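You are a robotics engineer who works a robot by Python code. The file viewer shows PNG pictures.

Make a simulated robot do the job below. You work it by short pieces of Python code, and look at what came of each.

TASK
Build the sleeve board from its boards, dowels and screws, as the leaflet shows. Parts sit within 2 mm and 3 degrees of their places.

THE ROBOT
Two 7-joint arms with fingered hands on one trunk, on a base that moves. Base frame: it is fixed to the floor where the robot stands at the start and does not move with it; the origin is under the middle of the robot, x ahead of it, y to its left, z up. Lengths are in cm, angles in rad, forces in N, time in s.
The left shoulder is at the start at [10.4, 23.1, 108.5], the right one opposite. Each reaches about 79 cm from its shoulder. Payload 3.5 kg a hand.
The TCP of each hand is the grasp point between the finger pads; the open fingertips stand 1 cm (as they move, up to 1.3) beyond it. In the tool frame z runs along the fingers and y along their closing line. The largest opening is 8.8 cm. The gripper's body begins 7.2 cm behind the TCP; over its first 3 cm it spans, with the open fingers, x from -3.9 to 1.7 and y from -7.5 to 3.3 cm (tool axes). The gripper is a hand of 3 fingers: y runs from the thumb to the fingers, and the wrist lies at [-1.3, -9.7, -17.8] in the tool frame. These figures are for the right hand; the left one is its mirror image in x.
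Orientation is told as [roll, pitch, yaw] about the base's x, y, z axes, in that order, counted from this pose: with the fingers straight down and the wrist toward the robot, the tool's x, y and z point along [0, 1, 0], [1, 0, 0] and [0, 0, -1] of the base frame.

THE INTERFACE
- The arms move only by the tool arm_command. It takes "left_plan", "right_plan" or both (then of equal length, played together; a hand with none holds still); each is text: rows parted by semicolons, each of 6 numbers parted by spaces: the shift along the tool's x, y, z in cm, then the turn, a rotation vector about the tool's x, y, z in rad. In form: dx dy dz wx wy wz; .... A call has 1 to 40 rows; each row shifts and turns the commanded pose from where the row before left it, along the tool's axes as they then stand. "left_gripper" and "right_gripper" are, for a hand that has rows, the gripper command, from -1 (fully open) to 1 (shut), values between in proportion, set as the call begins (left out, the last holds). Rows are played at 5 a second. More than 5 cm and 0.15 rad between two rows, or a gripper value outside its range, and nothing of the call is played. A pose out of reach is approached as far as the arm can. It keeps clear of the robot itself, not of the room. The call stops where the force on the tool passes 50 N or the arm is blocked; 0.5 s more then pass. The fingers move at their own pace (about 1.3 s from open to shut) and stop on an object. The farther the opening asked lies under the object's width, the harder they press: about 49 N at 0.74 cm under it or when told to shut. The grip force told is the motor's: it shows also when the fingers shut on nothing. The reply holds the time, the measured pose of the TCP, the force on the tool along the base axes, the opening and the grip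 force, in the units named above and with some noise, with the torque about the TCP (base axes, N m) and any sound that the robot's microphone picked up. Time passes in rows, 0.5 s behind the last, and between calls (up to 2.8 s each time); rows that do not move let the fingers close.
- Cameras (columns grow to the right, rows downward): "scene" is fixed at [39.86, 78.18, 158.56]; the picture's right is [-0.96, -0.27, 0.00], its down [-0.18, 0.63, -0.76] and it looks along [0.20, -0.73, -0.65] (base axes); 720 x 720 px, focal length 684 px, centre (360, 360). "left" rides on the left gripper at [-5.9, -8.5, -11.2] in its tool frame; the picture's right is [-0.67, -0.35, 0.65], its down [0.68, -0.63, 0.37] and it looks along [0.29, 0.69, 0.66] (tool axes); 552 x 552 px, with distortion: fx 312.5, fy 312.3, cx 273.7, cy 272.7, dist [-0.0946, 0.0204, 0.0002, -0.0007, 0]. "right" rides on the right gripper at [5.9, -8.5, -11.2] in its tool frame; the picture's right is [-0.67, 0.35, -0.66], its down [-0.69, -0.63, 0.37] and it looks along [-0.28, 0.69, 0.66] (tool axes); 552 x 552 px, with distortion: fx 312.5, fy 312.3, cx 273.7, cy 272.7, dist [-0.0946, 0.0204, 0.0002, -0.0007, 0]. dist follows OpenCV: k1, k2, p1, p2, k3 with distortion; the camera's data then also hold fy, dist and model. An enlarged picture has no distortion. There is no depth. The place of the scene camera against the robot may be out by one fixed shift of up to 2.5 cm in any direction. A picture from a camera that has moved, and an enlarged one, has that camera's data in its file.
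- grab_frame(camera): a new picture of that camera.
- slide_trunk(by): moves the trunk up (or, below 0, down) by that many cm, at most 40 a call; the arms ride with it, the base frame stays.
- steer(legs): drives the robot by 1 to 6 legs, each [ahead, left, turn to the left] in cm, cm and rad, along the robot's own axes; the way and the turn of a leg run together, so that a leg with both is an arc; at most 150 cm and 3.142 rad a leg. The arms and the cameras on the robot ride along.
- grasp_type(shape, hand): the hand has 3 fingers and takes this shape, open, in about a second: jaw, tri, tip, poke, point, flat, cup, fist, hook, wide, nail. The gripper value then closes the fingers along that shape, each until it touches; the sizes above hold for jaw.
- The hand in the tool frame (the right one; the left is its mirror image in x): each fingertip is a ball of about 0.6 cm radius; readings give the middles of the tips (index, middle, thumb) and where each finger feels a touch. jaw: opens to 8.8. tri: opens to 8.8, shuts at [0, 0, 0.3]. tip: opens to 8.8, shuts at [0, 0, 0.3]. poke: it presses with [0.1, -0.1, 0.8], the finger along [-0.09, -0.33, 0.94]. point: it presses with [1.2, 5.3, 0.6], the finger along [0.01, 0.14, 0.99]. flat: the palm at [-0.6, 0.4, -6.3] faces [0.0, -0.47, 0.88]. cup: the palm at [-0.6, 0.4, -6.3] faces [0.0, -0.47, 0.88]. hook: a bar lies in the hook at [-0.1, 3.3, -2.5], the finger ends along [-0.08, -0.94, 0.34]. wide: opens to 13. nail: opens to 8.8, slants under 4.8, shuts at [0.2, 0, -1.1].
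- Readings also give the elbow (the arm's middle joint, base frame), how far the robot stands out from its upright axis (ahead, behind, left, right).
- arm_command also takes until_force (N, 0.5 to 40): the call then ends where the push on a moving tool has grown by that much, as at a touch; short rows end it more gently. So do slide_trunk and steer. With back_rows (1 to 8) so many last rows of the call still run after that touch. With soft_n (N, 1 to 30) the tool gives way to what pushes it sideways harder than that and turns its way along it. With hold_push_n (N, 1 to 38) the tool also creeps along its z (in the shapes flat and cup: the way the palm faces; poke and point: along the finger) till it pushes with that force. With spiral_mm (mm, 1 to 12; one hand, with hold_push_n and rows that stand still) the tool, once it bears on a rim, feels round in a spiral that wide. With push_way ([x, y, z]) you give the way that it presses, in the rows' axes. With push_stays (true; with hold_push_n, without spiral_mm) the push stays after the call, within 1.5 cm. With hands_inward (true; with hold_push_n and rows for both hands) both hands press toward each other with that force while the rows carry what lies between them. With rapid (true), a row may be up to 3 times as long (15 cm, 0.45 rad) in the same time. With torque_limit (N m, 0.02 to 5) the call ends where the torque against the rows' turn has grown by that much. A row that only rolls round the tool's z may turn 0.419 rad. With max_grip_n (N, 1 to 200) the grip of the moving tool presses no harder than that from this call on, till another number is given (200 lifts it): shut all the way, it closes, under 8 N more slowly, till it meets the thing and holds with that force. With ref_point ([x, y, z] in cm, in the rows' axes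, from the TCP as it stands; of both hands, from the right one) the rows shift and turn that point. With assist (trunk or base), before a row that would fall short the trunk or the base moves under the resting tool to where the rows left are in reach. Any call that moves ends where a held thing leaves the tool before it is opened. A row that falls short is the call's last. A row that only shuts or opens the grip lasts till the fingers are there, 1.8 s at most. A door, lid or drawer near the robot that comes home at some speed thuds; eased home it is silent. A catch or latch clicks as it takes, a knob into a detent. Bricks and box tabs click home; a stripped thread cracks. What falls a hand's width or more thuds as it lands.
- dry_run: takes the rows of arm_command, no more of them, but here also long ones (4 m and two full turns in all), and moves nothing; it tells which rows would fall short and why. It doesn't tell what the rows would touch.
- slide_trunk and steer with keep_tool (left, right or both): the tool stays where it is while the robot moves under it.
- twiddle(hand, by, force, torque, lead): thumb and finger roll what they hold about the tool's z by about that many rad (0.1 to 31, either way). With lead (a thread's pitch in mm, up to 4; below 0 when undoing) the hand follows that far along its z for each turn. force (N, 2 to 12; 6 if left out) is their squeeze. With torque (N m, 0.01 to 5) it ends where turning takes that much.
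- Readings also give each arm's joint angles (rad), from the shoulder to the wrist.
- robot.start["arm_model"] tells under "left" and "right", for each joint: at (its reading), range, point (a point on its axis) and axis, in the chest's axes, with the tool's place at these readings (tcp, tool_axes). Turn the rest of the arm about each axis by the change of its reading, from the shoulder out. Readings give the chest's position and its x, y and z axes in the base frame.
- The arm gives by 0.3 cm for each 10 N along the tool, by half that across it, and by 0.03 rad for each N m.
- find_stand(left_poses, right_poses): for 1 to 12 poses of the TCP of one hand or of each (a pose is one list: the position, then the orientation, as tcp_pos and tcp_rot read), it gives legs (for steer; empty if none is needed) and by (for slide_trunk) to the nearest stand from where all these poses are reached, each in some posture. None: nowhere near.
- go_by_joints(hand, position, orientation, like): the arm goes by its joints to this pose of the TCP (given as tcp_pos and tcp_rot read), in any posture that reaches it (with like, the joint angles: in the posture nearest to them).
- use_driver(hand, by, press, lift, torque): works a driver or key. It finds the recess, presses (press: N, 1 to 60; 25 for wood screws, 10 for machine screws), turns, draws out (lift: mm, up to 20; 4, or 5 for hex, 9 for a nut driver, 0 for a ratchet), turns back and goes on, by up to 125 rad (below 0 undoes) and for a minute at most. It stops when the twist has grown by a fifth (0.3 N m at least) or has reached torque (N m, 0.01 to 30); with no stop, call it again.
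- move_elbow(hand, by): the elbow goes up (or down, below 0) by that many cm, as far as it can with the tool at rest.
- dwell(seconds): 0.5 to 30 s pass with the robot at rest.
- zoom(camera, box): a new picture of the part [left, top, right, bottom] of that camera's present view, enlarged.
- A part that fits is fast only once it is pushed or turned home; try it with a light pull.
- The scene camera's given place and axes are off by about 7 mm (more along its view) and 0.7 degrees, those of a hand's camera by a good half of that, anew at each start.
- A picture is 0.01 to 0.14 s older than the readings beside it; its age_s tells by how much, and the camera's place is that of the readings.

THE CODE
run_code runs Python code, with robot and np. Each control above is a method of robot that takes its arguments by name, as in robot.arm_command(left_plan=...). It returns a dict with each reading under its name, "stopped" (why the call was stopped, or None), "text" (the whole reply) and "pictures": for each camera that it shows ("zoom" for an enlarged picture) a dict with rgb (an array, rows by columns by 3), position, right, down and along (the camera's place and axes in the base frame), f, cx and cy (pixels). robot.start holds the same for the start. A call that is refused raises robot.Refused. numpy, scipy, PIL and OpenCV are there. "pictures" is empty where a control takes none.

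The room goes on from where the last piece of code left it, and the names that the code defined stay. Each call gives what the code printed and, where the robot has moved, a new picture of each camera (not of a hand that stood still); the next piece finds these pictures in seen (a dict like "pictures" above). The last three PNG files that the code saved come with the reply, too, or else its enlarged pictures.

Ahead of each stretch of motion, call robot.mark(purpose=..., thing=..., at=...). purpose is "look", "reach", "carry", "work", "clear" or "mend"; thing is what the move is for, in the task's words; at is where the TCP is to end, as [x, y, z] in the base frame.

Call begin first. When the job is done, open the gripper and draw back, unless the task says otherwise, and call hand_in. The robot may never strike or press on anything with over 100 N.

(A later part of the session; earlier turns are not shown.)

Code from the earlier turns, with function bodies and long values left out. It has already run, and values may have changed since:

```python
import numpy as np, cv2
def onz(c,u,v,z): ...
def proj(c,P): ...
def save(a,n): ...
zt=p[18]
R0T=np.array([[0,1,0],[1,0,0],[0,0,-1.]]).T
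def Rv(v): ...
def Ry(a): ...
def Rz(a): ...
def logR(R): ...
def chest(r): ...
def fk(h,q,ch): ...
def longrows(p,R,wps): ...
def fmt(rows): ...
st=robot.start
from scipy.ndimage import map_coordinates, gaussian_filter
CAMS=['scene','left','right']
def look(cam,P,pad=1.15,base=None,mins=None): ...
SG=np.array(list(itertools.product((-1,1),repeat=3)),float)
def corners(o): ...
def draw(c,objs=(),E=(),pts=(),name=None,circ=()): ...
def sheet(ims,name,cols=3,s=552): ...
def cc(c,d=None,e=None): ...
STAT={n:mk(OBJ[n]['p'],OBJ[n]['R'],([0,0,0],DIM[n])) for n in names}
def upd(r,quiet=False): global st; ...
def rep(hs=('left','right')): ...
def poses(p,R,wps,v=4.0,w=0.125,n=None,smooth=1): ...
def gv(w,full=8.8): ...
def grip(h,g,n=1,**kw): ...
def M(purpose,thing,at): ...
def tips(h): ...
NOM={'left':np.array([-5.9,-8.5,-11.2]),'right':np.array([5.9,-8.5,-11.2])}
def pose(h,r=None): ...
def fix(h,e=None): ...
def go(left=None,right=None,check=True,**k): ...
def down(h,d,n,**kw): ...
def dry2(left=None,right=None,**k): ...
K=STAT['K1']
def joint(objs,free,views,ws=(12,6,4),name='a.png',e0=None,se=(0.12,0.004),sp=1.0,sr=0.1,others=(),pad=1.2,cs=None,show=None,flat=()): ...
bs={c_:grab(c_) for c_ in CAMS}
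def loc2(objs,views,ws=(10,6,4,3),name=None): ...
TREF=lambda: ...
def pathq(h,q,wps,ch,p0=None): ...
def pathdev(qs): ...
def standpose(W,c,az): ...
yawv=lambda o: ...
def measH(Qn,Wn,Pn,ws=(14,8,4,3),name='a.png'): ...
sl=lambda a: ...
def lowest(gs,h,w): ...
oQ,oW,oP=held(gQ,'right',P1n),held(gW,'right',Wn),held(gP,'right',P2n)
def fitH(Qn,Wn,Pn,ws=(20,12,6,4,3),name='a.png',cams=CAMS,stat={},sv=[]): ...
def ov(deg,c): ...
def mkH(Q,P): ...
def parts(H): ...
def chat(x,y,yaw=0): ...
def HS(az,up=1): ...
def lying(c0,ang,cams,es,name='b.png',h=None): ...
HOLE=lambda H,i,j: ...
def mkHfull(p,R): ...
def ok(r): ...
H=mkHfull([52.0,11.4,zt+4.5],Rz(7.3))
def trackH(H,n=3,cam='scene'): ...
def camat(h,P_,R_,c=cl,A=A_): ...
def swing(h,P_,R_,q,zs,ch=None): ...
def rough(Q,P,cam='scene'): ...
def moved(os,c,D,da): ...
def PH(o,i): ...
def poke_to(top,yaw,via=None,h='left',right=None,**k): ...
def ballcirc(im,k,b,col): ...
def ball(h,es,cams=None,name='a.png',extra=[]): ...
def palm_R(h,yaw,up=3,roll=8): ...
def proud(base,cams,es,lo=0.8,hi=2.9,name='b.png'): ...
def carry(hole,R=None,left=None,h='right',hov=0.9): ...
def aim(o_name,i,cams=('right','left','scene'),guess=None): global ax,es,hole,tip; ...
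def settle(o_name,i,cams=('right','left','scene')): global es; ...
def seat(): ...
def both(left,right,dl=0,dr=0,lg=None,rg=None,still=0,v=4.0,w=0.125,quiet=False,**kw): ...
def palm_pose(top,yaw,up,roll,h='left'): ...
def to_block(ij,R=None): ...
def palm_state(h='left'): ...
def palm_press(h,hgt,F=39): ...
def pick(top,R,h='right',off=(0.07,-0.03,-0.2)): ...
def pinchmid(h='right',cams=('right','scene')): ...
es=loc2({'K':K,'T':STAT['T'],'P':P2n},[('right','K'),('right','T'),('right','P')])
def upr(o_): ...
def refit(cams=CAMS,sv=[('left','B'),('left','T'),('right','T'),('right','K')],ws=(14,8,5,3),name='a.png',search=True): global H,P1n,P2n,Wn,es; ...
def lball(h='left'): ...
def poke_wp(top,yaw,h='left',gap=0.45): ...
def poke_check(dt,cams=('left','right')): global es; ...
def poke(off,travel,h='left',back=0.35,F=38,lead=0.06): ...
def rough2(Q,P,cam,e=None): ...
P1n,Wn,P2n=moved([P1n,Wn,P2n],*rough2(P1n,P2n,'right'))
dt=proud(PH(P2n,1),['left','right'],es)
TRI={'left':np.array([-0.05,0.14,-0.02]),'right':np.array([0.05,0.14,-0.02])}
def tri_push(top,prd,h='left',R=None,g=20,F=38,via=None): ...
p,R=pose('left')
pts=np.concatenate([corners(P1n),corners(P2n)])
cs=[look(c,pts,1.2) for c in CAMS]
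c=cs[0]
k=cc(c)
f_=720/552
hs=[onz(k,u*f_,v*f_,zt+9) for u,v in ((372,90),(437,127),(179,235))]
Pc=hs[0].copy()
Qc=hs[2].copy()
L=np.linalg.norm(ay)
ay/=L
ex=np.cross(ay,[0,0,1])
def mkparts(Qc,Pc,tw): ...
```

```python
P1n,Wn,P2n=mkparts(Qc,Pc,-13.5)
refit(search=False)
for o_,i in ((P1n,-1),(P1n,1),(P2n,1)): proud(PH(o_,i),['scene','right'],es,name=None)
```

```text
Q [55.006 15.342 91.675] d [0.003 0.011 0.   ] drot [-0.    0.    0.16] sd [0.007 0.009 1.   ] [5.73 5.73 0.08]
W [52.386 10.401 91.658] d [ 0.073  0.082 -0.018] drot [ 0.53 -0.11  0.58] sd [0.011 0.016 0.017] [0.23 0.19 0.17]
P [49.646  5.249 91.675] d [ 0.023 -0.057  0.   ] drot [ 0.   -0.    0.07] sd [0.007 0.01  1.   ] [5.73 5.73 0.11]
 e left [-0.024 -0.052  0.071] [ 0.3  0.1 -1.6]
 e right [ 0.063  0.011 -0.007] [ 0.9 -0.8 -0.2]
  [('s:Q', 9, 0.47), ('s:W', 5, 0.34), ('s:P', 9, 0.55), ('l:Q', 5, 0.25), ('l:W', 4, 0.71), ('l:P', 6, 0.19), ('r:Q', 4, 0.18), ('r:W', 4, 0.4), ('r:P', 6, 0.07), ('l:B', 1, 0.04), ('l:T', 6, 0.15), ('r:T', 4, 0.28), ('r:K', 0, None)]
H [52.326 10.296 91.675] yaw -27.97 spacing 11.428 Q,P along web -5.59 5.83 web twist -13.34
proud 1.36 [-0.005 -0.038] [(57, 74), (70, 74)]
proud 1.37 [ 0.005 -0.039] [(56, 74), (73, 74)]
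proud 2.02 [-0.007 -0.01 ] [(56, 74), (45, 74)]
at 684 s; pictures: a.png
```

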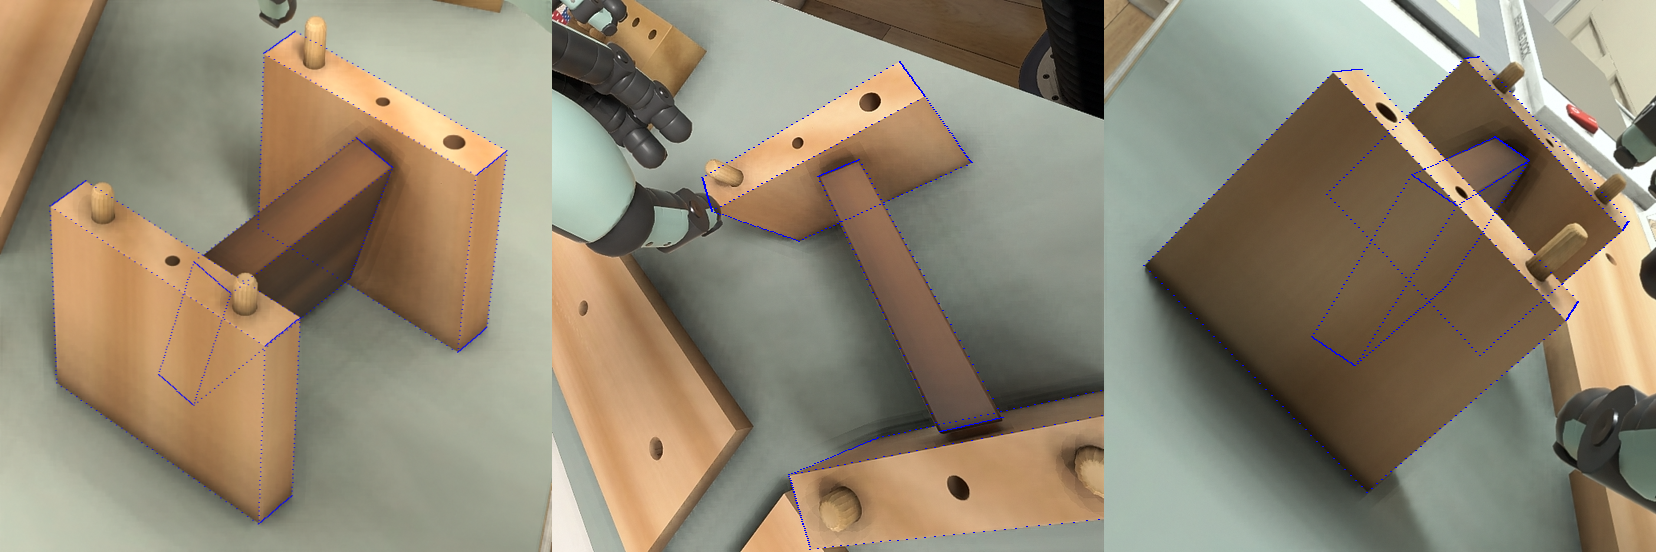

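```python
def THR(az,pitch): return Rz(az)@Ry(-pitch)@R0T
a_=H['R'][:,1];hy=np.degrees(logR(H['R']))[2]
fQ=P1n['p']+0.9*a_;fP=P2n['p']-0.9*a_
RLs=THR(hy-90,48);RRs=THR(hy+90,35);tL=np.array([-0.05,-3.3,0.2]);tR=np.array([0.0,-4.3,0.15])
pL=fQ+a_*(0.6+1.0)-RLs@tL;pR=fP-a_*(0.6+1.0)-RRs@tR
pl,Rl=pose('left');pr,Rr=pose('right')
wl=[(pl+a_*6+[0,0,1.5],THR(hy-85,15)),(pL+a_*1.5+[0,0,6.5],RLs),(pL,RLs,2)];wr=[(pR-a_*1.5+[0,0,5.5],RRs),(pR,RRs,1.6)]
ch=chest(st)
for h,w in (('left',wl),('right',wr)):
    Q,err,mg,elb,sing=pathq(h,np.array(st[h+'_joint angles']),w,ch);print(h,err,mg,elb,sing,Q[-1].round(2),fk(h,Q[-1],ch)[2][[3,5]].round(1))
for P_,R_ in poses(pl,Rl,wl)[::2]: print('L thumb',(P_+R_@tL).round(1),'fingers',(P_+R_@[0,3.3,0.3]).round(1),'cam',(P_+R_@NOM['left']).round(1))
print(dry2(wl,wr)[:80])
swing('right',np.array([53,0.5,94.3])+[0,3.5,0],THR(85,35),np.array(st['right_joint angles']),(92,98,104))
```

```text
left 0.0001618061052514168 0.5770073082855278 109.12658293369937 1.3643889031945877 [ 1.77  0.89 -1.8   1.11 -0.31  1.83  0.6 ] [[ 41.   43.2 109.1]
 [ 65.6  32.5  99. ]]
right 1.036381458572817e-05 0.24035116689163427 87.21066612528085 1.12262786761265 [ 0.83  0.69 -0.39  2.24  1.33 -1.12  0.39] [[ 31.  -31.3  87.2]
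 [ 42.7 -10.5 103.3]]
L thumb [ 53.9   8.8 101.4] fingers [ 52.1   2.5 101.5] cam [ 49.7  15.7 112.6]
L thumb [ 55.9  12.2 101.7] fingers [ 53.7   6.2 103. ] cam [ 53.2  21.3 111.8]
L thumb [ 56.8  15.1 100.8] fingers [ 54.4   9.6 103.5] cam [ 55.5  26.2 108.9]
L thumb [56.9 17.3 99.2] fingers [ 54.6  12.6 103.2] cam [ 56.6  29.9 105. ]
L thumb [56.8 18.5 97. ] fingers [ 54.7  14.5 101.8] cam [ 57.1  31.8 101. ]
L thumb [56.4 17.9 93.5] fingers [54.3 13.9 98.3] cam [56.8 31.2 97.3]
L thumb [56.2 17.6 91.7] fingers [54.1 13.6 96.5] cam [56.6 30.8 95.4]
every row is in reach
left fingertips at the last pose, as now bent (base frame)
    [ 0.99  0.8  -0.45  1.84  2.15 -1.13 -0.37] elb [ 34. -33.  92.] err 0.00 marg 0.67
    [ 1.14  1.   -0.73  1.85  2.33 -0.85 -0.58] elb [ 34. -36.  98.] err 0.00 marg 0.53
    [ 1.36  1.14 -1.07  1.86  2.62 -0.65 -0.89] elb [ 35. -37. 104.] err 0.00 marg 0.24
at 684 s; pictures: scene
```

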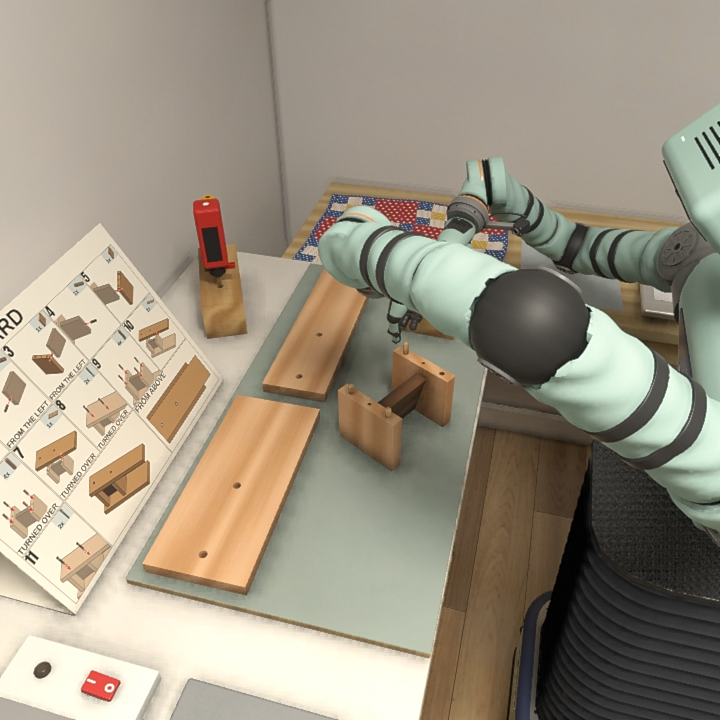

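```python
M('mend','H of web and posts',pR)
r=upd(robot.move_elbow(hand='right',by=7),True)
both(wl,wr,dr=2,lg=gv(5.7),rg=gv(7.0,7.9),max_grip_n=60,still=1)
print(st['left_fingertips'],st['right_fingertips'])
es=loc2({'Q':P1n,'P':P2n,'W':Wn,'T':STAT['T']},[('left','Q'),('left','T'),('right','P'),('right','T')]);fix('left',es['left']);fix('right',es['right'])
for h,f in (('left',fQ),('right',fP)): print(h,'thumb - face centre (across, along, up)',H['R'].T@(tips(h)[2]-f),'index',H['R'].T@(tips(h)[0]-H['p']))
```

```text
rows 13
t 688.9 stopped: None
  left [55.29, 16.07, 94.4] [  -0.3  -47.7 -117.9] F [-0.4, 1.1, 0.1] M [0.0, -0.04, 0.02] w 5.77 gf 0.0 elb [40.62, 43.59, 109.45] q [ 1.77  0.9  -1.8   1.13 -0.31  1.83  0.6 ]
  right [50.02, 6.05, 94.62] [ -0.7 -34.9  62.7] F [-0.1, -0.2, 6.5] M [-0.07, 0.0, 0.06] w 7.95 gf 0.1 elb [32.22, -35.75, 94.22] q [ 0.98  0.94 -0.62  2.26  1.22 -0.83  0.52]
  | right_touch: [-, [-0.82, -0.13, -2.21], -]
  | left joints allow a turn about the tool's z of: [0.873, -1.92]
  | right joints allow a turn about the tool's z of: [1.396, -4.538]
  | stops so far: 3
[[-0.8, 3.42, 0.3], [0.68, 3.38, 0.26], [0.06, -3.59, 0.25]] [[-0.04, 4.24, 0.37], [-0.77, -0.34, -4.01], [0.02, -4.61, 0.31]]
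 e left [ 0.013 -0.025  0.011] [-1.4  0.4 -0.5]
 e right [ 0.065 -0.006 -0.096] [-1.1  0.8  2.2]
  [('l:Q', 2, 0.95), ('l:T', 6, 0.1), ('r:P', 6, 0.33), ('r:T', 4, 0.21)]
est left [55.357 16.05  94.372] [  -0.18  -47.85 -117.78] read [55.29, 16.07, 94.4]
est right [49.972  5.889 94.558] [ -0.7  -34.91  62.61] read [50.02, 6.05, 94.62]
left thumb - face centre (across, along, up) [ 0.03   2.114 -0.133] index [-0.815  3.986  5.032]
right thumb - face centre (across, along, up) [ 0.008 -1.985 -0.01 ] index [-0.005 -1.307  5.006]
at 689 s; pictures: scene, right, left, 2228_zoom.png, 2229_zoom.png, 2230_zoom.png
```

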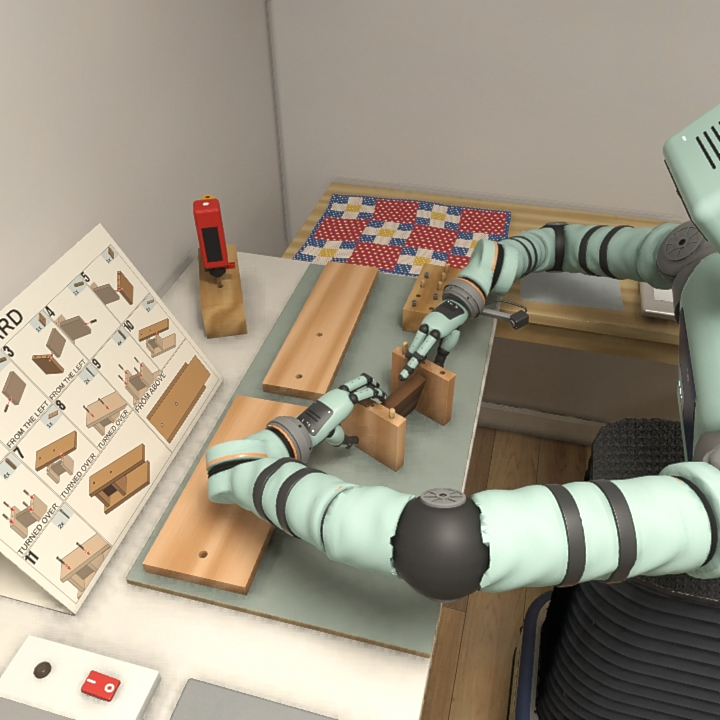

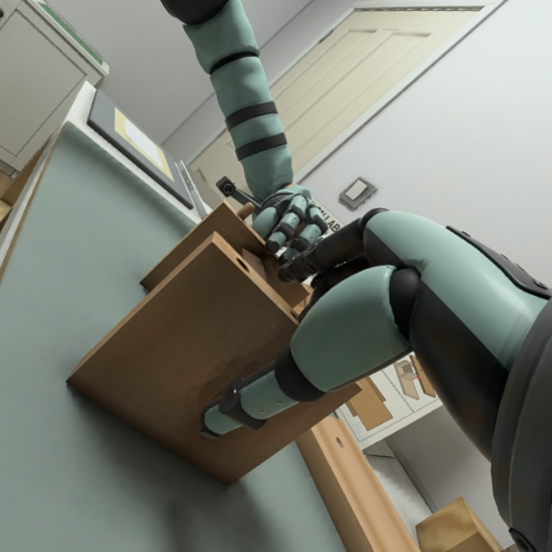

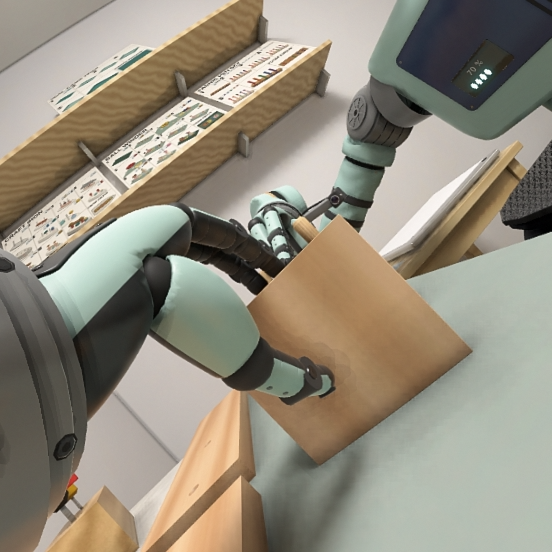

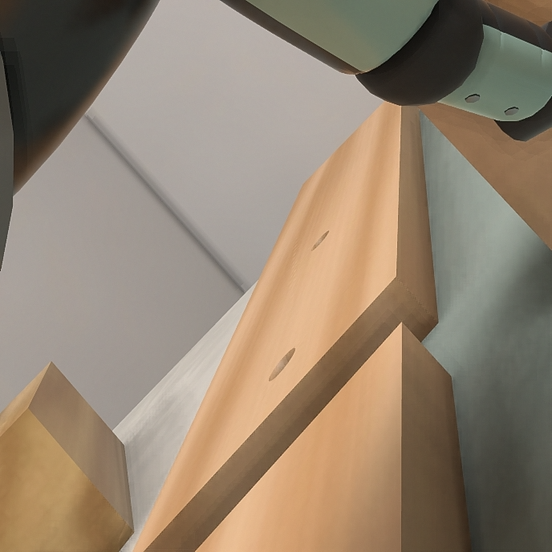

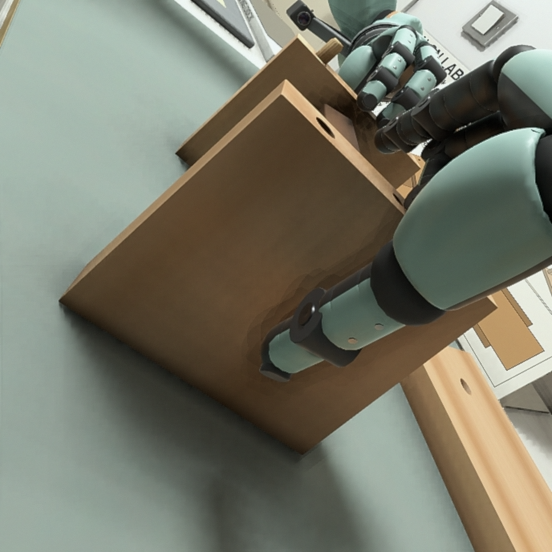

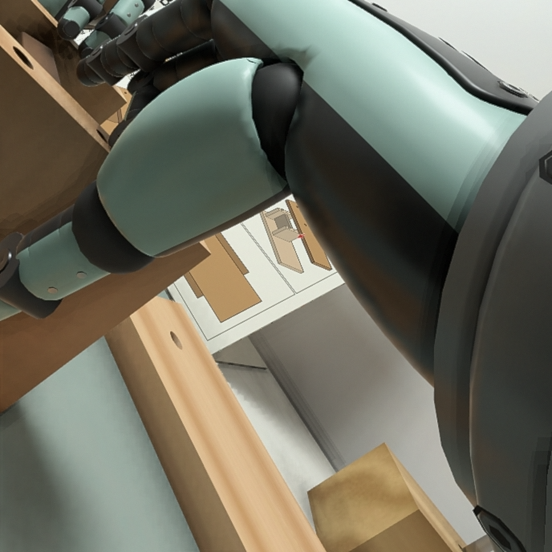

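```python
tL=np.array(st['left_fingertips'][2]);tR=np.array(st['right_fingertips'][2]);RRs=THR(hy+90,44)
pL=fQ+a_*0.85+[0,0,0.25]-RLs@tL;pR=fP-a_*0.85+[0,0,0.25]-RRs@tR
pr,Rr=pose('right');M('work','H of web and posts',pR)
both([(pL,RLs,0.6)],[(pr+[0,0,0.5],Rr,0.5),(pR,RRs,0.6)],w=0.06)
def squeeze(a,d,F,step=0.15):
    n=int(np.ceil(d/step));A={h+'_plan':fmt([np.r_[pose(h)[1].T@(s*a*d/n),0,0,0]]*n) for h,s in (('left',-1),('right',1))}
    r=ok(upd(robot.arm_command(**A,until_force=F),True));rep();print('thumb distance',(tips('left')[2]-tips('right')[2])@a-1.2);return r
squeeze(a_,1.9,32)
```

```text
rows 6
t 690.7 stopped: None
  left [54.86, 14.76, 94.76] [   0.2  -48.2 -118.1] F [0.0, 0.5, 0.0] M [-0.03, -0.02, 0.03] w 5.77 gf 0.0 elb [40.52, 43.66, 109.78] q [ 1.78  0.91 -1.79  1.18 -0.27  1.77  0.63]
  right [50.45, 6.59, 95.07] [  0.8 -43.9  61.5] F [0.0, -0.3, 0.2] M [-0.01, 0.01, -0.02] w 7.95 gf 0.0 elb [30.62, -35.65, 91.11] q [ 0.86  0.88 -0.56  2.25  1.11 -0.67  0.43]
  | left joints allow a turn about the tool's z of: [1.047, -1.92]
  | right joints allow a turn about the tool's z of: [1.571, -0.175]
  | stops so far: 3
t 694.0 stopped: None
  left [54.34, 13.7, 94.92] [   0.2  -46.8 -117.7] F [12.5, 20.1, 1.1] M [0.6, -0.28, 0.08] w 5.87 gf 0.1 elb [40.62, 43.47, 110.64] q [ 1.8   0.92 -1.79  1.23 -0.25  1.69  0.67]
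  right [50.98, 7.72, 95.16] [  0.6 -42.5  61.7] F [-13.2, -21.1, -0.8] M [-0.7, 0.28, 0.02] w 8.4 gf 0.0 elb [32.11, -34.18, 91.4] q [ 0.92  0.85 -0.59  2.22  1.11 -0.72  0.46]
  | left_touch: [-, [0.28, 4.11, -0.08], [-0.02, -3.82, 0.5]]
  | right_touch: [[-0.36, 4.75, 0.68], -, [0.01, -4.99, 0.33]]
  | left joints allow a turn about the tool's z of: [4.887, -1.92]
  | right joints allow a turn about the tool's z of: [1.571, -0.175]
  | stops so far: 3
thumb distance 12.237791837829375
at 694 s; pictures: scene, right, left
```

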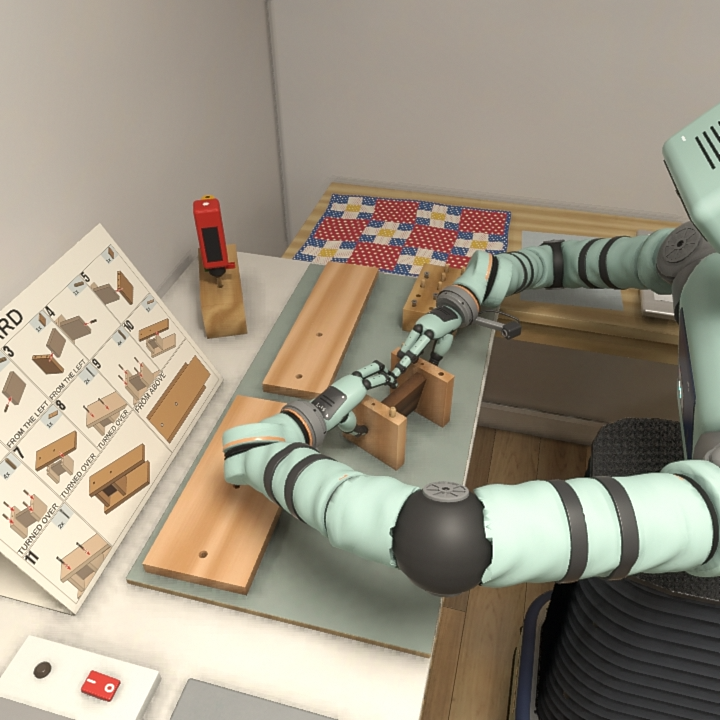

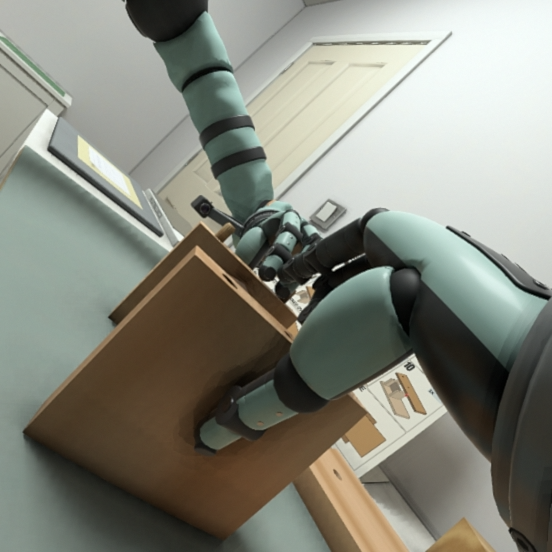

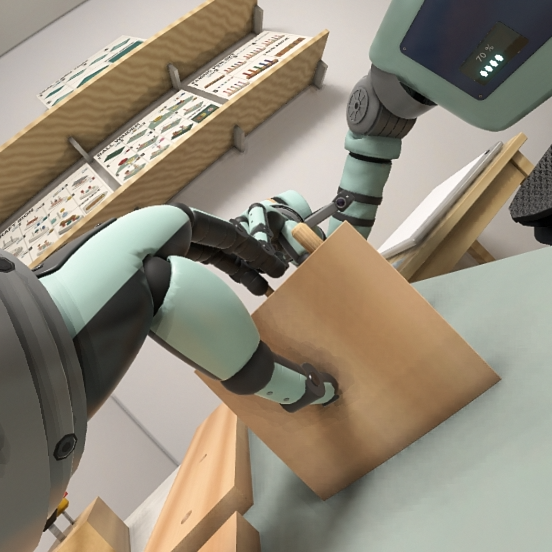

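```python
Q0,P0=dict(P1n,p=P1n['p']-a_*0.3),dict(P2n,p=P2n['p']+a_*0.3)
c=look('scene',np.concatenate([corners(Q0),corners(P0)]),1.12,base=bs['scene'])
O,_=joint({'Q':Q0,'P':P0,'W':Wn},['Q','P'],[('scene','Q'),('scene','P')],cs=[c,c],ws=(14,8,5,3),flat=('Q','P'),name=None);draw(c,[O['Q'],O['P']],name='a.png')
print(np.linalg.norm(O['Q']['p']-O['P']['p']))
```

```text
Q [54.612 15.077 91.675] d [-0.253 -0.001  0.   ] drot [0.   0.   1.37] sd [0.012 0.011 1.   ] [5.73 5.73 0.15]
P [49.797  5.454 91.675] d [ 0.011 -0.06   0.   ] drot [0.   0.   1.38] sd [0.007 0.011 1.   ] [5.73 5.73 0.14]
  [('s:Q', 7, 0.47), ('s:P', 9, 0.4)]
10.760150966672848
at 696 s; pictures: a.png
```

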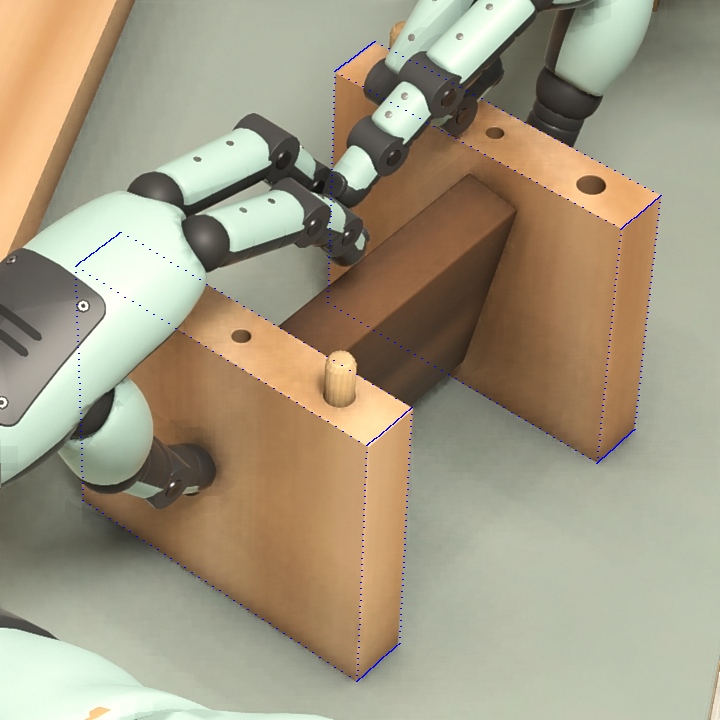

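```python
P1n,P2n=O['Q'],O['P'];H=mkH(P1n,P2n);a_=H['R'][:,1];hy=np.degrees(logR(H['R']))[2];cH=H['p'].copy()
def armclear(h,q,ch=None):
    """least distance from the forearm's axis to mat and block"""
    pts=fk(h,q,ch or chest(st))[2];X=pts[3]+np.linspace(0,1,12)[:,None]*(pts[5]-pts[3])
    dm=np.hypot(np.maximum(41-X[:,0],0),np.maximum(X[:,2]-zt,0));Y=np.abs((X-K['p'])@K['R'])-K['boxes'][0][1];Y[:,2]-=1.0;db=np.linalg.norm(np.maximum(Y,0),axis=1)
    return dm.min().round(1),db.min().round(1)
print('at the earlier forearm touch',armclear('right',np.array([1.16,0.66,-0.2,1.34,2.19,-2.22,-0.15])),'now',armclear('right',np.array(st['right_joint angles'])))
pr,Rr=pose('right');pl,Rl=pose('left');ch=chest(st)
for da,cn in ((18,[53.5,12.5]),(14,[53.3,12.5]),(18,[53.5,15])):
    cn=np.r_[cn,cH[2]];w=[(cn+Rz(da)@(pr-cH),Rz(da)@Rr)];Q,err,mg,elb,sing=pathq('right',np.array(st['right_joint angles']),w,ch);print(da,cn,err,round(mg,2),Q[-1].round(2),fk('right',Q[-1],ch)[2][3].round(),armclear('right',Q[-1]))
    w=[(cn+Rz(da)@(pl-cH),Rz(da)@Rl)];Q,err,mg,elb,sing=pathq('left',np.array(st['left_joint angles']),w,ch);print('   left',err,round(mg,2),Q[-1].round(2))
```

```text
at the earlier forearm touch (np.float64(8.0), np.float64(5.8)) now (np.float64(9.4), np.float64(9.8))
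18 [53.5   12.5   91.675] 6.287613346285836e-05 0.45 [ 1.14  0.87 -0.77  1.88  2.06 -0.61 -0.48] [ 36. -33.  96.] (np.float64(10.0), np.float64(7.0))
   left 5.019809393613036e-05 0.76 [ 1.78  1.15 -1.8   1.52  0.    1.27  0.77]
14 [53.3   12.5   91.675] 0.00017879751561391294 0.56 [ 1.15  0.92 -0.81  1.96  1.86 -0.49 -0.3 ] [ 35. -34.  97.] (np.float64(10.9), np.float64(7.7))
   left 0.00018580358347192142 0.76 [ 1.78  1.1  -1.8   1.44 -0.07  1.38  0.75]
18 [53.5   15.    91.675] 2.6605067294906955e-05 0.46 [ 1.18  0.82 -0.82  1.86  1.97 -0.57 -0.41] [ 37. -31.  96.] (np.float64(9.8), np.float64(6.9))
   left 8.06339984160682e-05 0.75 [ 1.77  1.19 -1.81  1.5  -0.04  1.34  0.75]
at 696 s; pictures: none, as the robot has not moved
```

```python
da=14;cn=np.array([53.3,12.5,cH[2]]);a2=Rz(da)@a_
def hp(p,R,s,t,e): Q=Rz(da*t);return (cH+(cn-cH)*t+Q@(p+s*a_*e-cH),Q@R)
wl=[hp(pl,Rl,1,0,0.45)+(0.3,)]+[hp(pl,Rl,1,t,0.45)+(0.7,) for t in (0.5,1)];wr=[hp(pr,Rr,-1,0,0.45)+(0.3,)]+[hp(pr,Rr,-1,t,0.45)+(0.7,) for t in (0.5,1)]
def sync2(wl,wr,ns,**kw):
    """both hands through the same number of rows per leg"""
    A={}
    for h,w in (('left',wl),('right',wr)):
        p,R=pose(h);PS=[]
        for wp,n in zip(w,ns):
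            for i in range(n):
                t=(i+1)/n;t=t*t*(3-2*t)*0.5+t*0.5 if n>3 else t;PS.append((p+(np.array(wp[0])-p)*t,R@Rv(t*logR(R.T@wp[1]))))
            p,R=np.array(wp[0]),wp[1]
        A[h+'_plan']=fmt(longrows(*pose(h),PS))
    r=ok(upd(robot.arm_command(**A,**kw),True));rep();return r
M('carry','H of web and posts',wr[-1][0])
sync2([wl[0],wl[2]],[wr[0],wr[2]],[2,7])
pl,Rl=pose('left');pr,Rr=pose('right');M('clear','H of web and posts',pr-a2*2+[0,0,8])
sync2([(pl+a2*1.1,Rl),(pl+a2*3.5+[0,0,5],Rl)],[(pr-a2*1.1,Rr),(pr-a2*2.0+[0,0,7],Rr@Rv([0.2,0,0]))],[3,5])
P1n,Wn,P2n=moved([P1n,dict(Wn,p=cH.copy(),R=Rz(1.4)@Wn['R']),P2n],cH,cn-cH,da)
refit()
```

```text
t 698.0 stopped: None
  left [54.44, 16.81, 94.73] [  -0.3  -47.2 -103.7] F [4.9, 17.5, -0.5] M [0.45, -0.07, 0.0] w 5.94 gf 0.1 elb [37.17, 48.96, 111.94] q [ 1.8   1.12 -1.83  1.48 -0.05  1.38  0.73]
  right [53.12, 9.41, 95.24] [ -0.1 -42.8  75.9] F [-3.1, -17.7, -1.3] M [-0.55, 0.14, 0.01] w 8.0 gf 0.2 elb [34.91, -33.53, 95.39] q [ 1.1   0.9  -0.74  1.98  1.81 -0.55 -0.26]
  | left_touch: [-, -, [0.02, -3.41, 0.57]]
  | right_touch: [-, -, [-0.09, -4.78, 0.41]]
  | left joints allow a turn about the tool's z of: [4.712, -1.92]
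  | right joints allow a turn about the tool's z of: [0.0, -4.189]
  | stops so far: 3
t 700.8 stopped: None
  left [55.01, 19.77, 99.6] [  -0.3  -48.1 -103.9] F [0.4, -0.2, -0.8] M [-0.02, -0.03, 0.01] w 5.59 gf 0.0 elb [35.74, 49.97, 113.74] q [ 1.86  1.2  -1.81  1.44 -0.11  1.5   0.79]
  right [52.49, 7.65, 102.32] [ -0.1 -32.5  75.9] F [0.1, -0.1, -0.2] M [-0.01, 0.0, -0.01] w 7.47 gf 0.1 elb [36.79, -34.61, 104.16] q [ 1.38  1.03 -0.78  1.99  1.93 -0.77  0.03]
  | left joints allow a turn about the tool's z of: [5.061, -1.571]
  | right joints allow a turn about the tool's z of: [0.175, -1.571]
  | stops so far: 3
rough shift [-0.2  0.7  0. ] turn 4.0
Q [53.855 18.526 91.675] d [-0.047  0.006  0.   ] drot [ 0.   -0.   -0.13] sd [0.013 0.01  1.   ] [5.73 5.73 0.13]
W [53.052 13.371 91.363] d [-0.048  0.171 -0.313] drot [4.39 3.89 2.18] sd [0.21  0.227 0.103] [1.8  2.49 0.84]
P [52.256  7.842 91.675] d [-0.041 -0.038  0.   ] drot [-0.    0.    0.04] sd [0.012 0.011 1.   ] [5.73 5.73 0.12]
 e left [-0.091 -0.115 -0.021] [-1.7  0.8 -1. ]
 e right [-0.213 -0.326 -0.222] [ 2.1 -3.2  0. ]
  [('s:Q', 4, 0.48), ('s:W', 1, 0.12), ('s:P', 4, 0.34), ('l:Q', 3, 0.22), ('l:W', 0, None), ('l:P', 2, 0.29), ('r:Q', 5, 0.26), ('r:W', 3, 0.2), ('r:P', 9, 0.16), ('l:B', 1, 0.42), ('l:T', 7, 0.16), ('r:T', 1, 1.21), ('r:K', 0, None)]
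H [53.056 13.184 91.675] yaw -8.51 spacing 10.803 Q,P along web -5.22 5.54 web twist -8.75
at 701 s; pictures: scene, right, left, a.png
```

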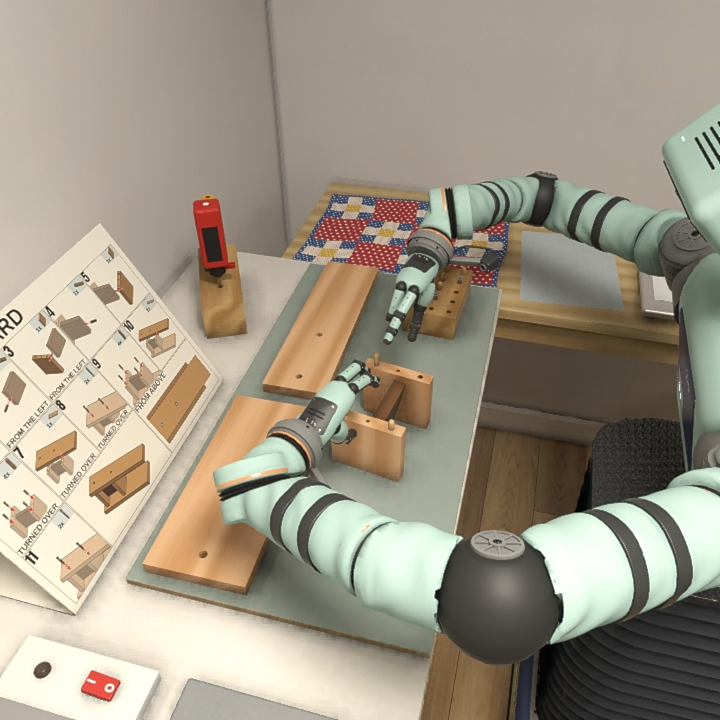

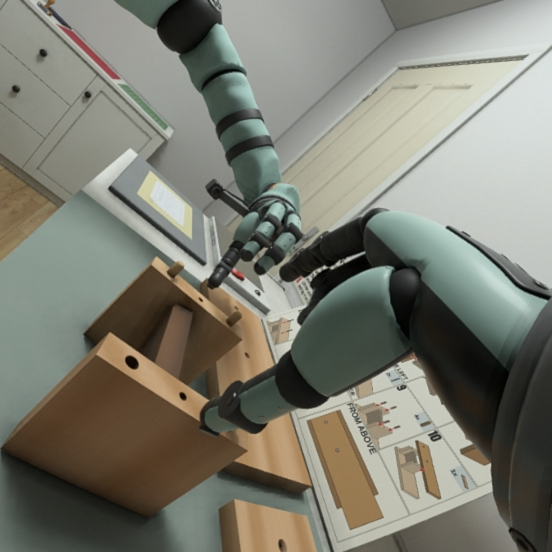

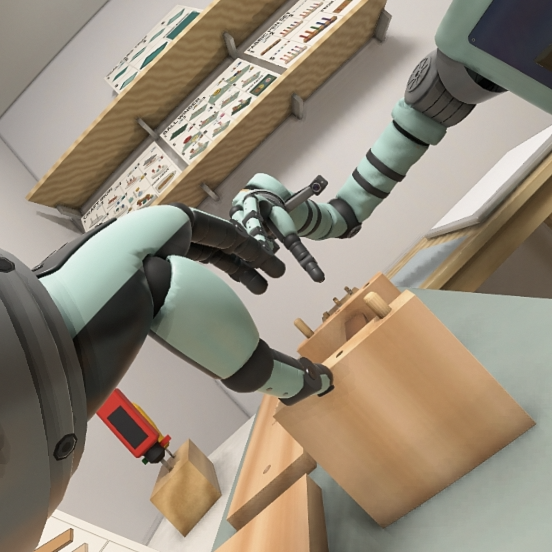

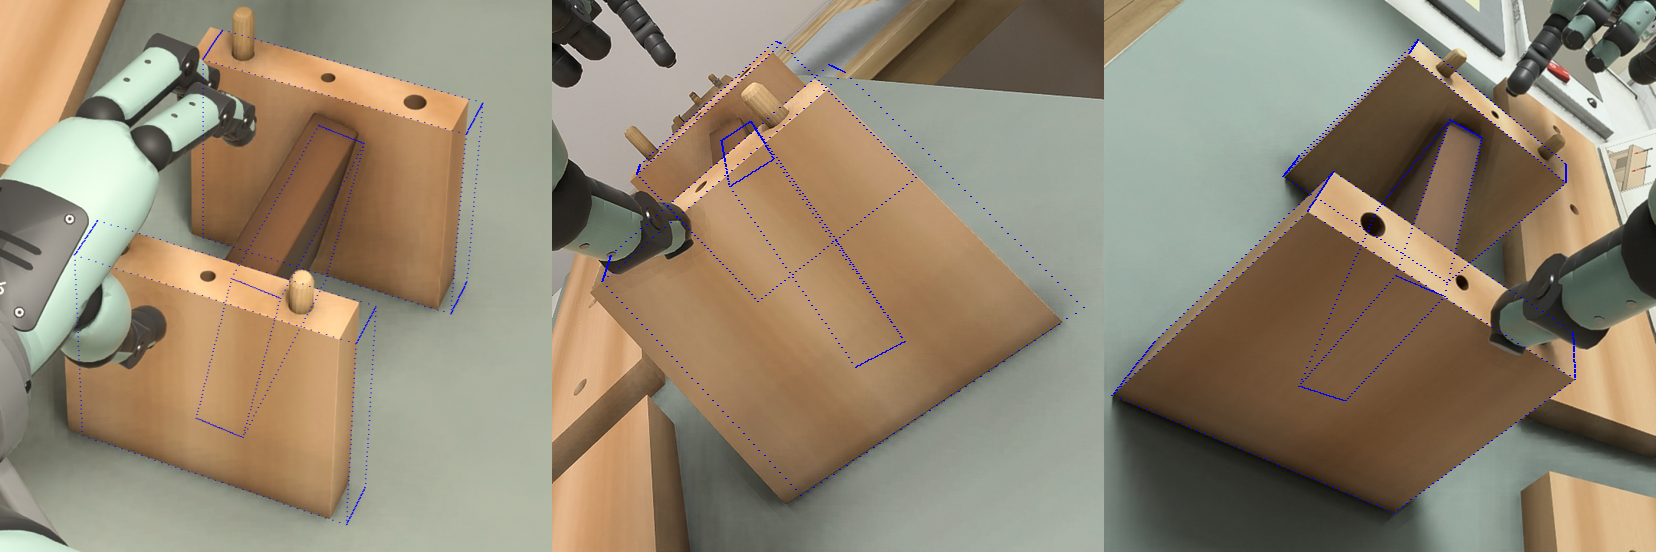

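```python
def rough(Q,P,cam='scene',rng_=1.6):
    Hh=mkH(Q,P);L=np.linalg.norm(Q['p']-P['p'])/2;c=look(cam,corners(Hh),1.5,base=bs['scene']);k=cc(c);best=[]
    a0=np.degrees(logR(Hh['R']))[2];I=c['rgb'].astype(np.float32);Gm=np.sqrt(np.linalg.norm(np.stack(np.gradient(gaussian_filter(I,(2,2,0)),axis=(0,1))),axis=(0,3)))
    g=I.mean(2);Dk=np.clip(gaussian_filter(g,9)-gaussian_filter(g,3),0,40)
    t=np.linspace(-1,1,14)[:,None];X=np.concatenate([np.array([0,s*L+d,4.5])+t*[5,0,0] for s in (-1,1) for d in (-.9,.9)]+[np.array([d,s*L,4.5])+t*[0,.9,0] for s in (-1,1) for d in (-5,5)]+[np.array([d,s*L+.9,1])+t*[0,0,3.4] for d in (-5,5) for s in (-1,1)]+[[[0,-L,4.5],[0,L,4.5]]])
    D=np.array([(dx,dy,0) for dx in np.arange(-rng_,rng_+.01,.1) for dy in np.arange(-rng_,rng_+.01,.1)])
    for a in a0+np.arange(-14,14.1,1):
        Y=X@Rz(a).T;U=proj(k,(Y[None]+D[:,None]+[Hh['p'][0],Hh['p'][1],zt+4.5]).reshape(-1,3)).reshape(len(D),-1,2)
        s=map_coordinates(Gm,[U[...,1],U[...,0]],order=1).mean(1)+0.01*map_coordinates(Dk,[U[:,-2:,1],U[:,-2:,0]],order=1).sum(1);i=s.argmax();best.append((s[i],a,D[i]))
    s,a,D=max(best,key=lambda b:b[0]);print('rough shift',D,'turn',round(a-a0,1));return Hh['p'],D,a-a0
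P1n,Wn,P2n=mkparts(P1n['p']+[0.5,0,0],P2n['p']+[0.5,0,0],-10)
PLw=np.array([59.5,27,96.5]);RLw=palm_R('left',-105,0,0);pl,Rl=pose('left')
M('reach','dowel',PLw)
both([(pl+[1,3,0.8],Rl),(PLw,RLw)],[([50.5,-7,100.5],THR(70,25))],rg=gv(1.6,7.9),max_grip_n=30)
r=upd(robot.grasp_type(shape='flat',hand='left'),True);print(st['left_fingertips'])
refit()
p,R=pose('left');tb=p+R@np.array([-1.3,-0.8,-7]);cs=[look(c,[tb+s*4 for s in SG]) for c in CAMS];sheet([c['rgb'] for c in cs],'b.png',s=720)
```

```text
rows 6
t 702.5 stopped: None
  left [59.61, 26.93, 96.43] [  -0.3  -28.1 -104.9] F [0.5, 0.1, -0.3] M [-0.04, 0.0, 0.01] w 5.59 gf 0.0 elb [37.44, 47.76, 114.61] q [ 1.94  1.12 -1.93  1.12 -0.47  1.74  0.78]
  right [50.52, -7.18, 100.27] [ -0.1 -25.2  70.1] F [-0.7, 0.7, 0.7] M [-0.01, 0.01, 0.03] w 1.6 gf 0.1 elb [26.46, -43.15, 106.94] q [ 1.08  1.46 -0.55  2.1   2.32 -0.86 -0.24]
  | left joints allow a turn about the tool's z of: [0.698, -1.396]
  | right joints allow a turn about the tool's z of: [2.094, -1.047]
  | stops so far: 3
[[-1.04, 7.9, -1.89], [0.8, 8.72, -1.39], [-3.87, 4.46, -3.79]]
rough shift [ 0.  -0.1  0. ] turn 0.0
Q [54.422 18.435 91.675] d [ 0.067  0.009 -0.   ] drot [ 0.    0.   -0.41] sd [0.006 0.009 1.   ] [5.73 5.73 0.12]
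W [53.603 13.112 91.668] d [ 0.047  0.028 -0.007] drot [-0.46 -1.83 -0.56] sd [0.014 0.038 0.02 ] [0.43 0.21 0.21]
P [52.753  7.774 91.675] d [-0.003  0.032 -0.   ] drot [-0.    0.   -0.29] sd [0.006 0.01  1.   ] [5.73 5.73 0.14]
 e left [-0.049 -0.057  0.018] [-1.9  0.9 -1.3]
 e right [ 0.099 -0.021 -0.017] [-0.2 -1.  -0.1]
  [('s:Q', 8, 0.52), ('s:W', 4, 0.49), ('s:P', 9, 0.38), ('l:Q', 5, 0.21), ('l:W', 2, 0.34), ('l:P', 4, 0.21), ('r:Q', 5, 0.45), ('r:W', 4, 0.29), ('r:P', 7, 0.2), ('l:B', 4, 0.24), ('l:T', 8, 0.07), ('r:T', 4, 0.12), ('r:K', 3, 0.48)]
H [53.588 13.105 91.675] yaw -8.90 spacing 10.791 Q,P along web -5.39 5.41 web twist -11.88
at 703 s; pictures: scene, right, left, a.png
```

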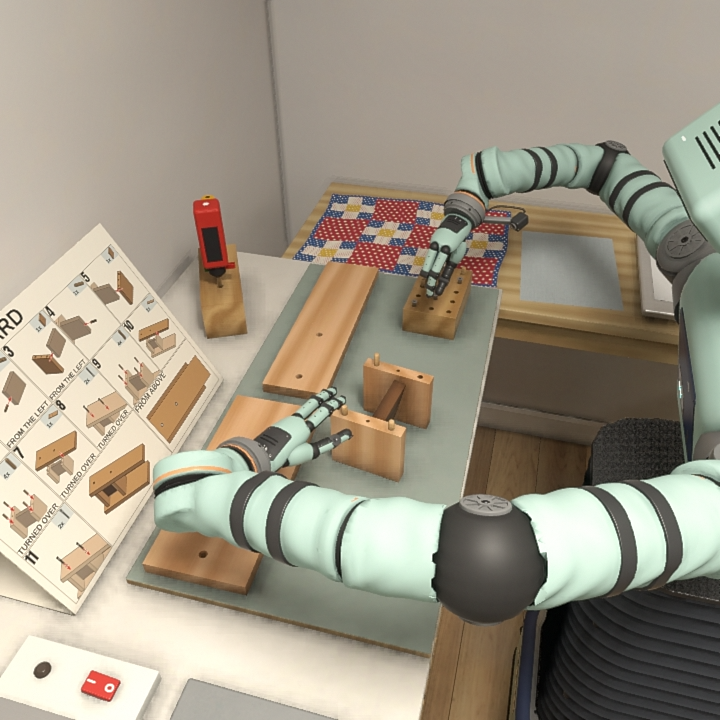

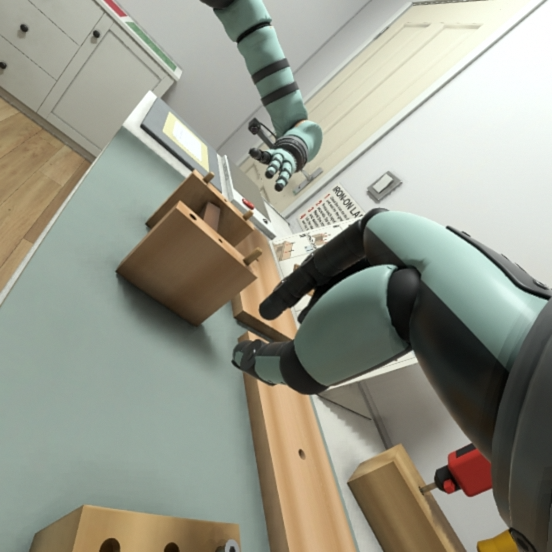

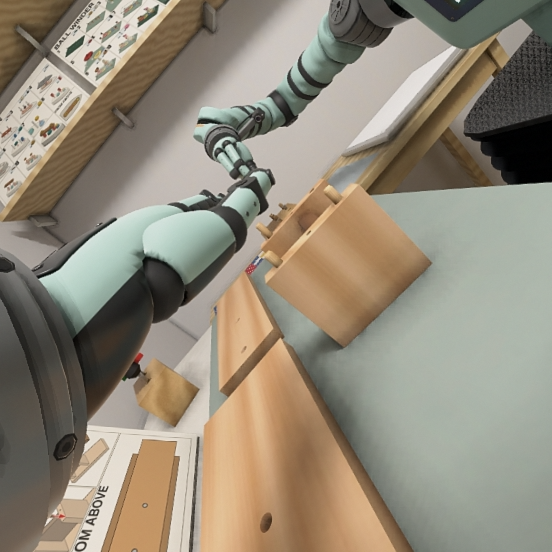

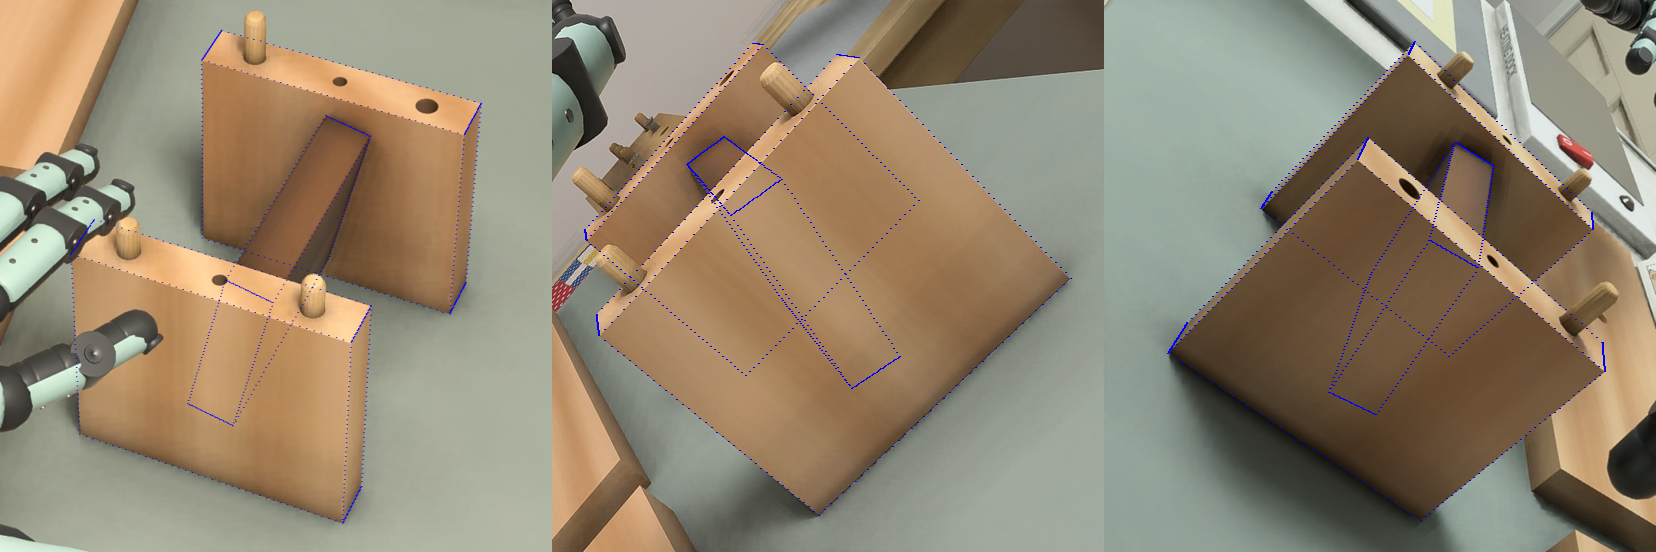

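```python
save(cs[0],'a.png');save((255*(cs[1]['rgb']/255.)**0.6).astype(np.uint8),'b.png');save((255*(cs[2]['rgb']/255.)**0.6).astype(np.uint8),'c.png')
```

```text
at 703 s; pictures: a.png, b.png, c.png
```

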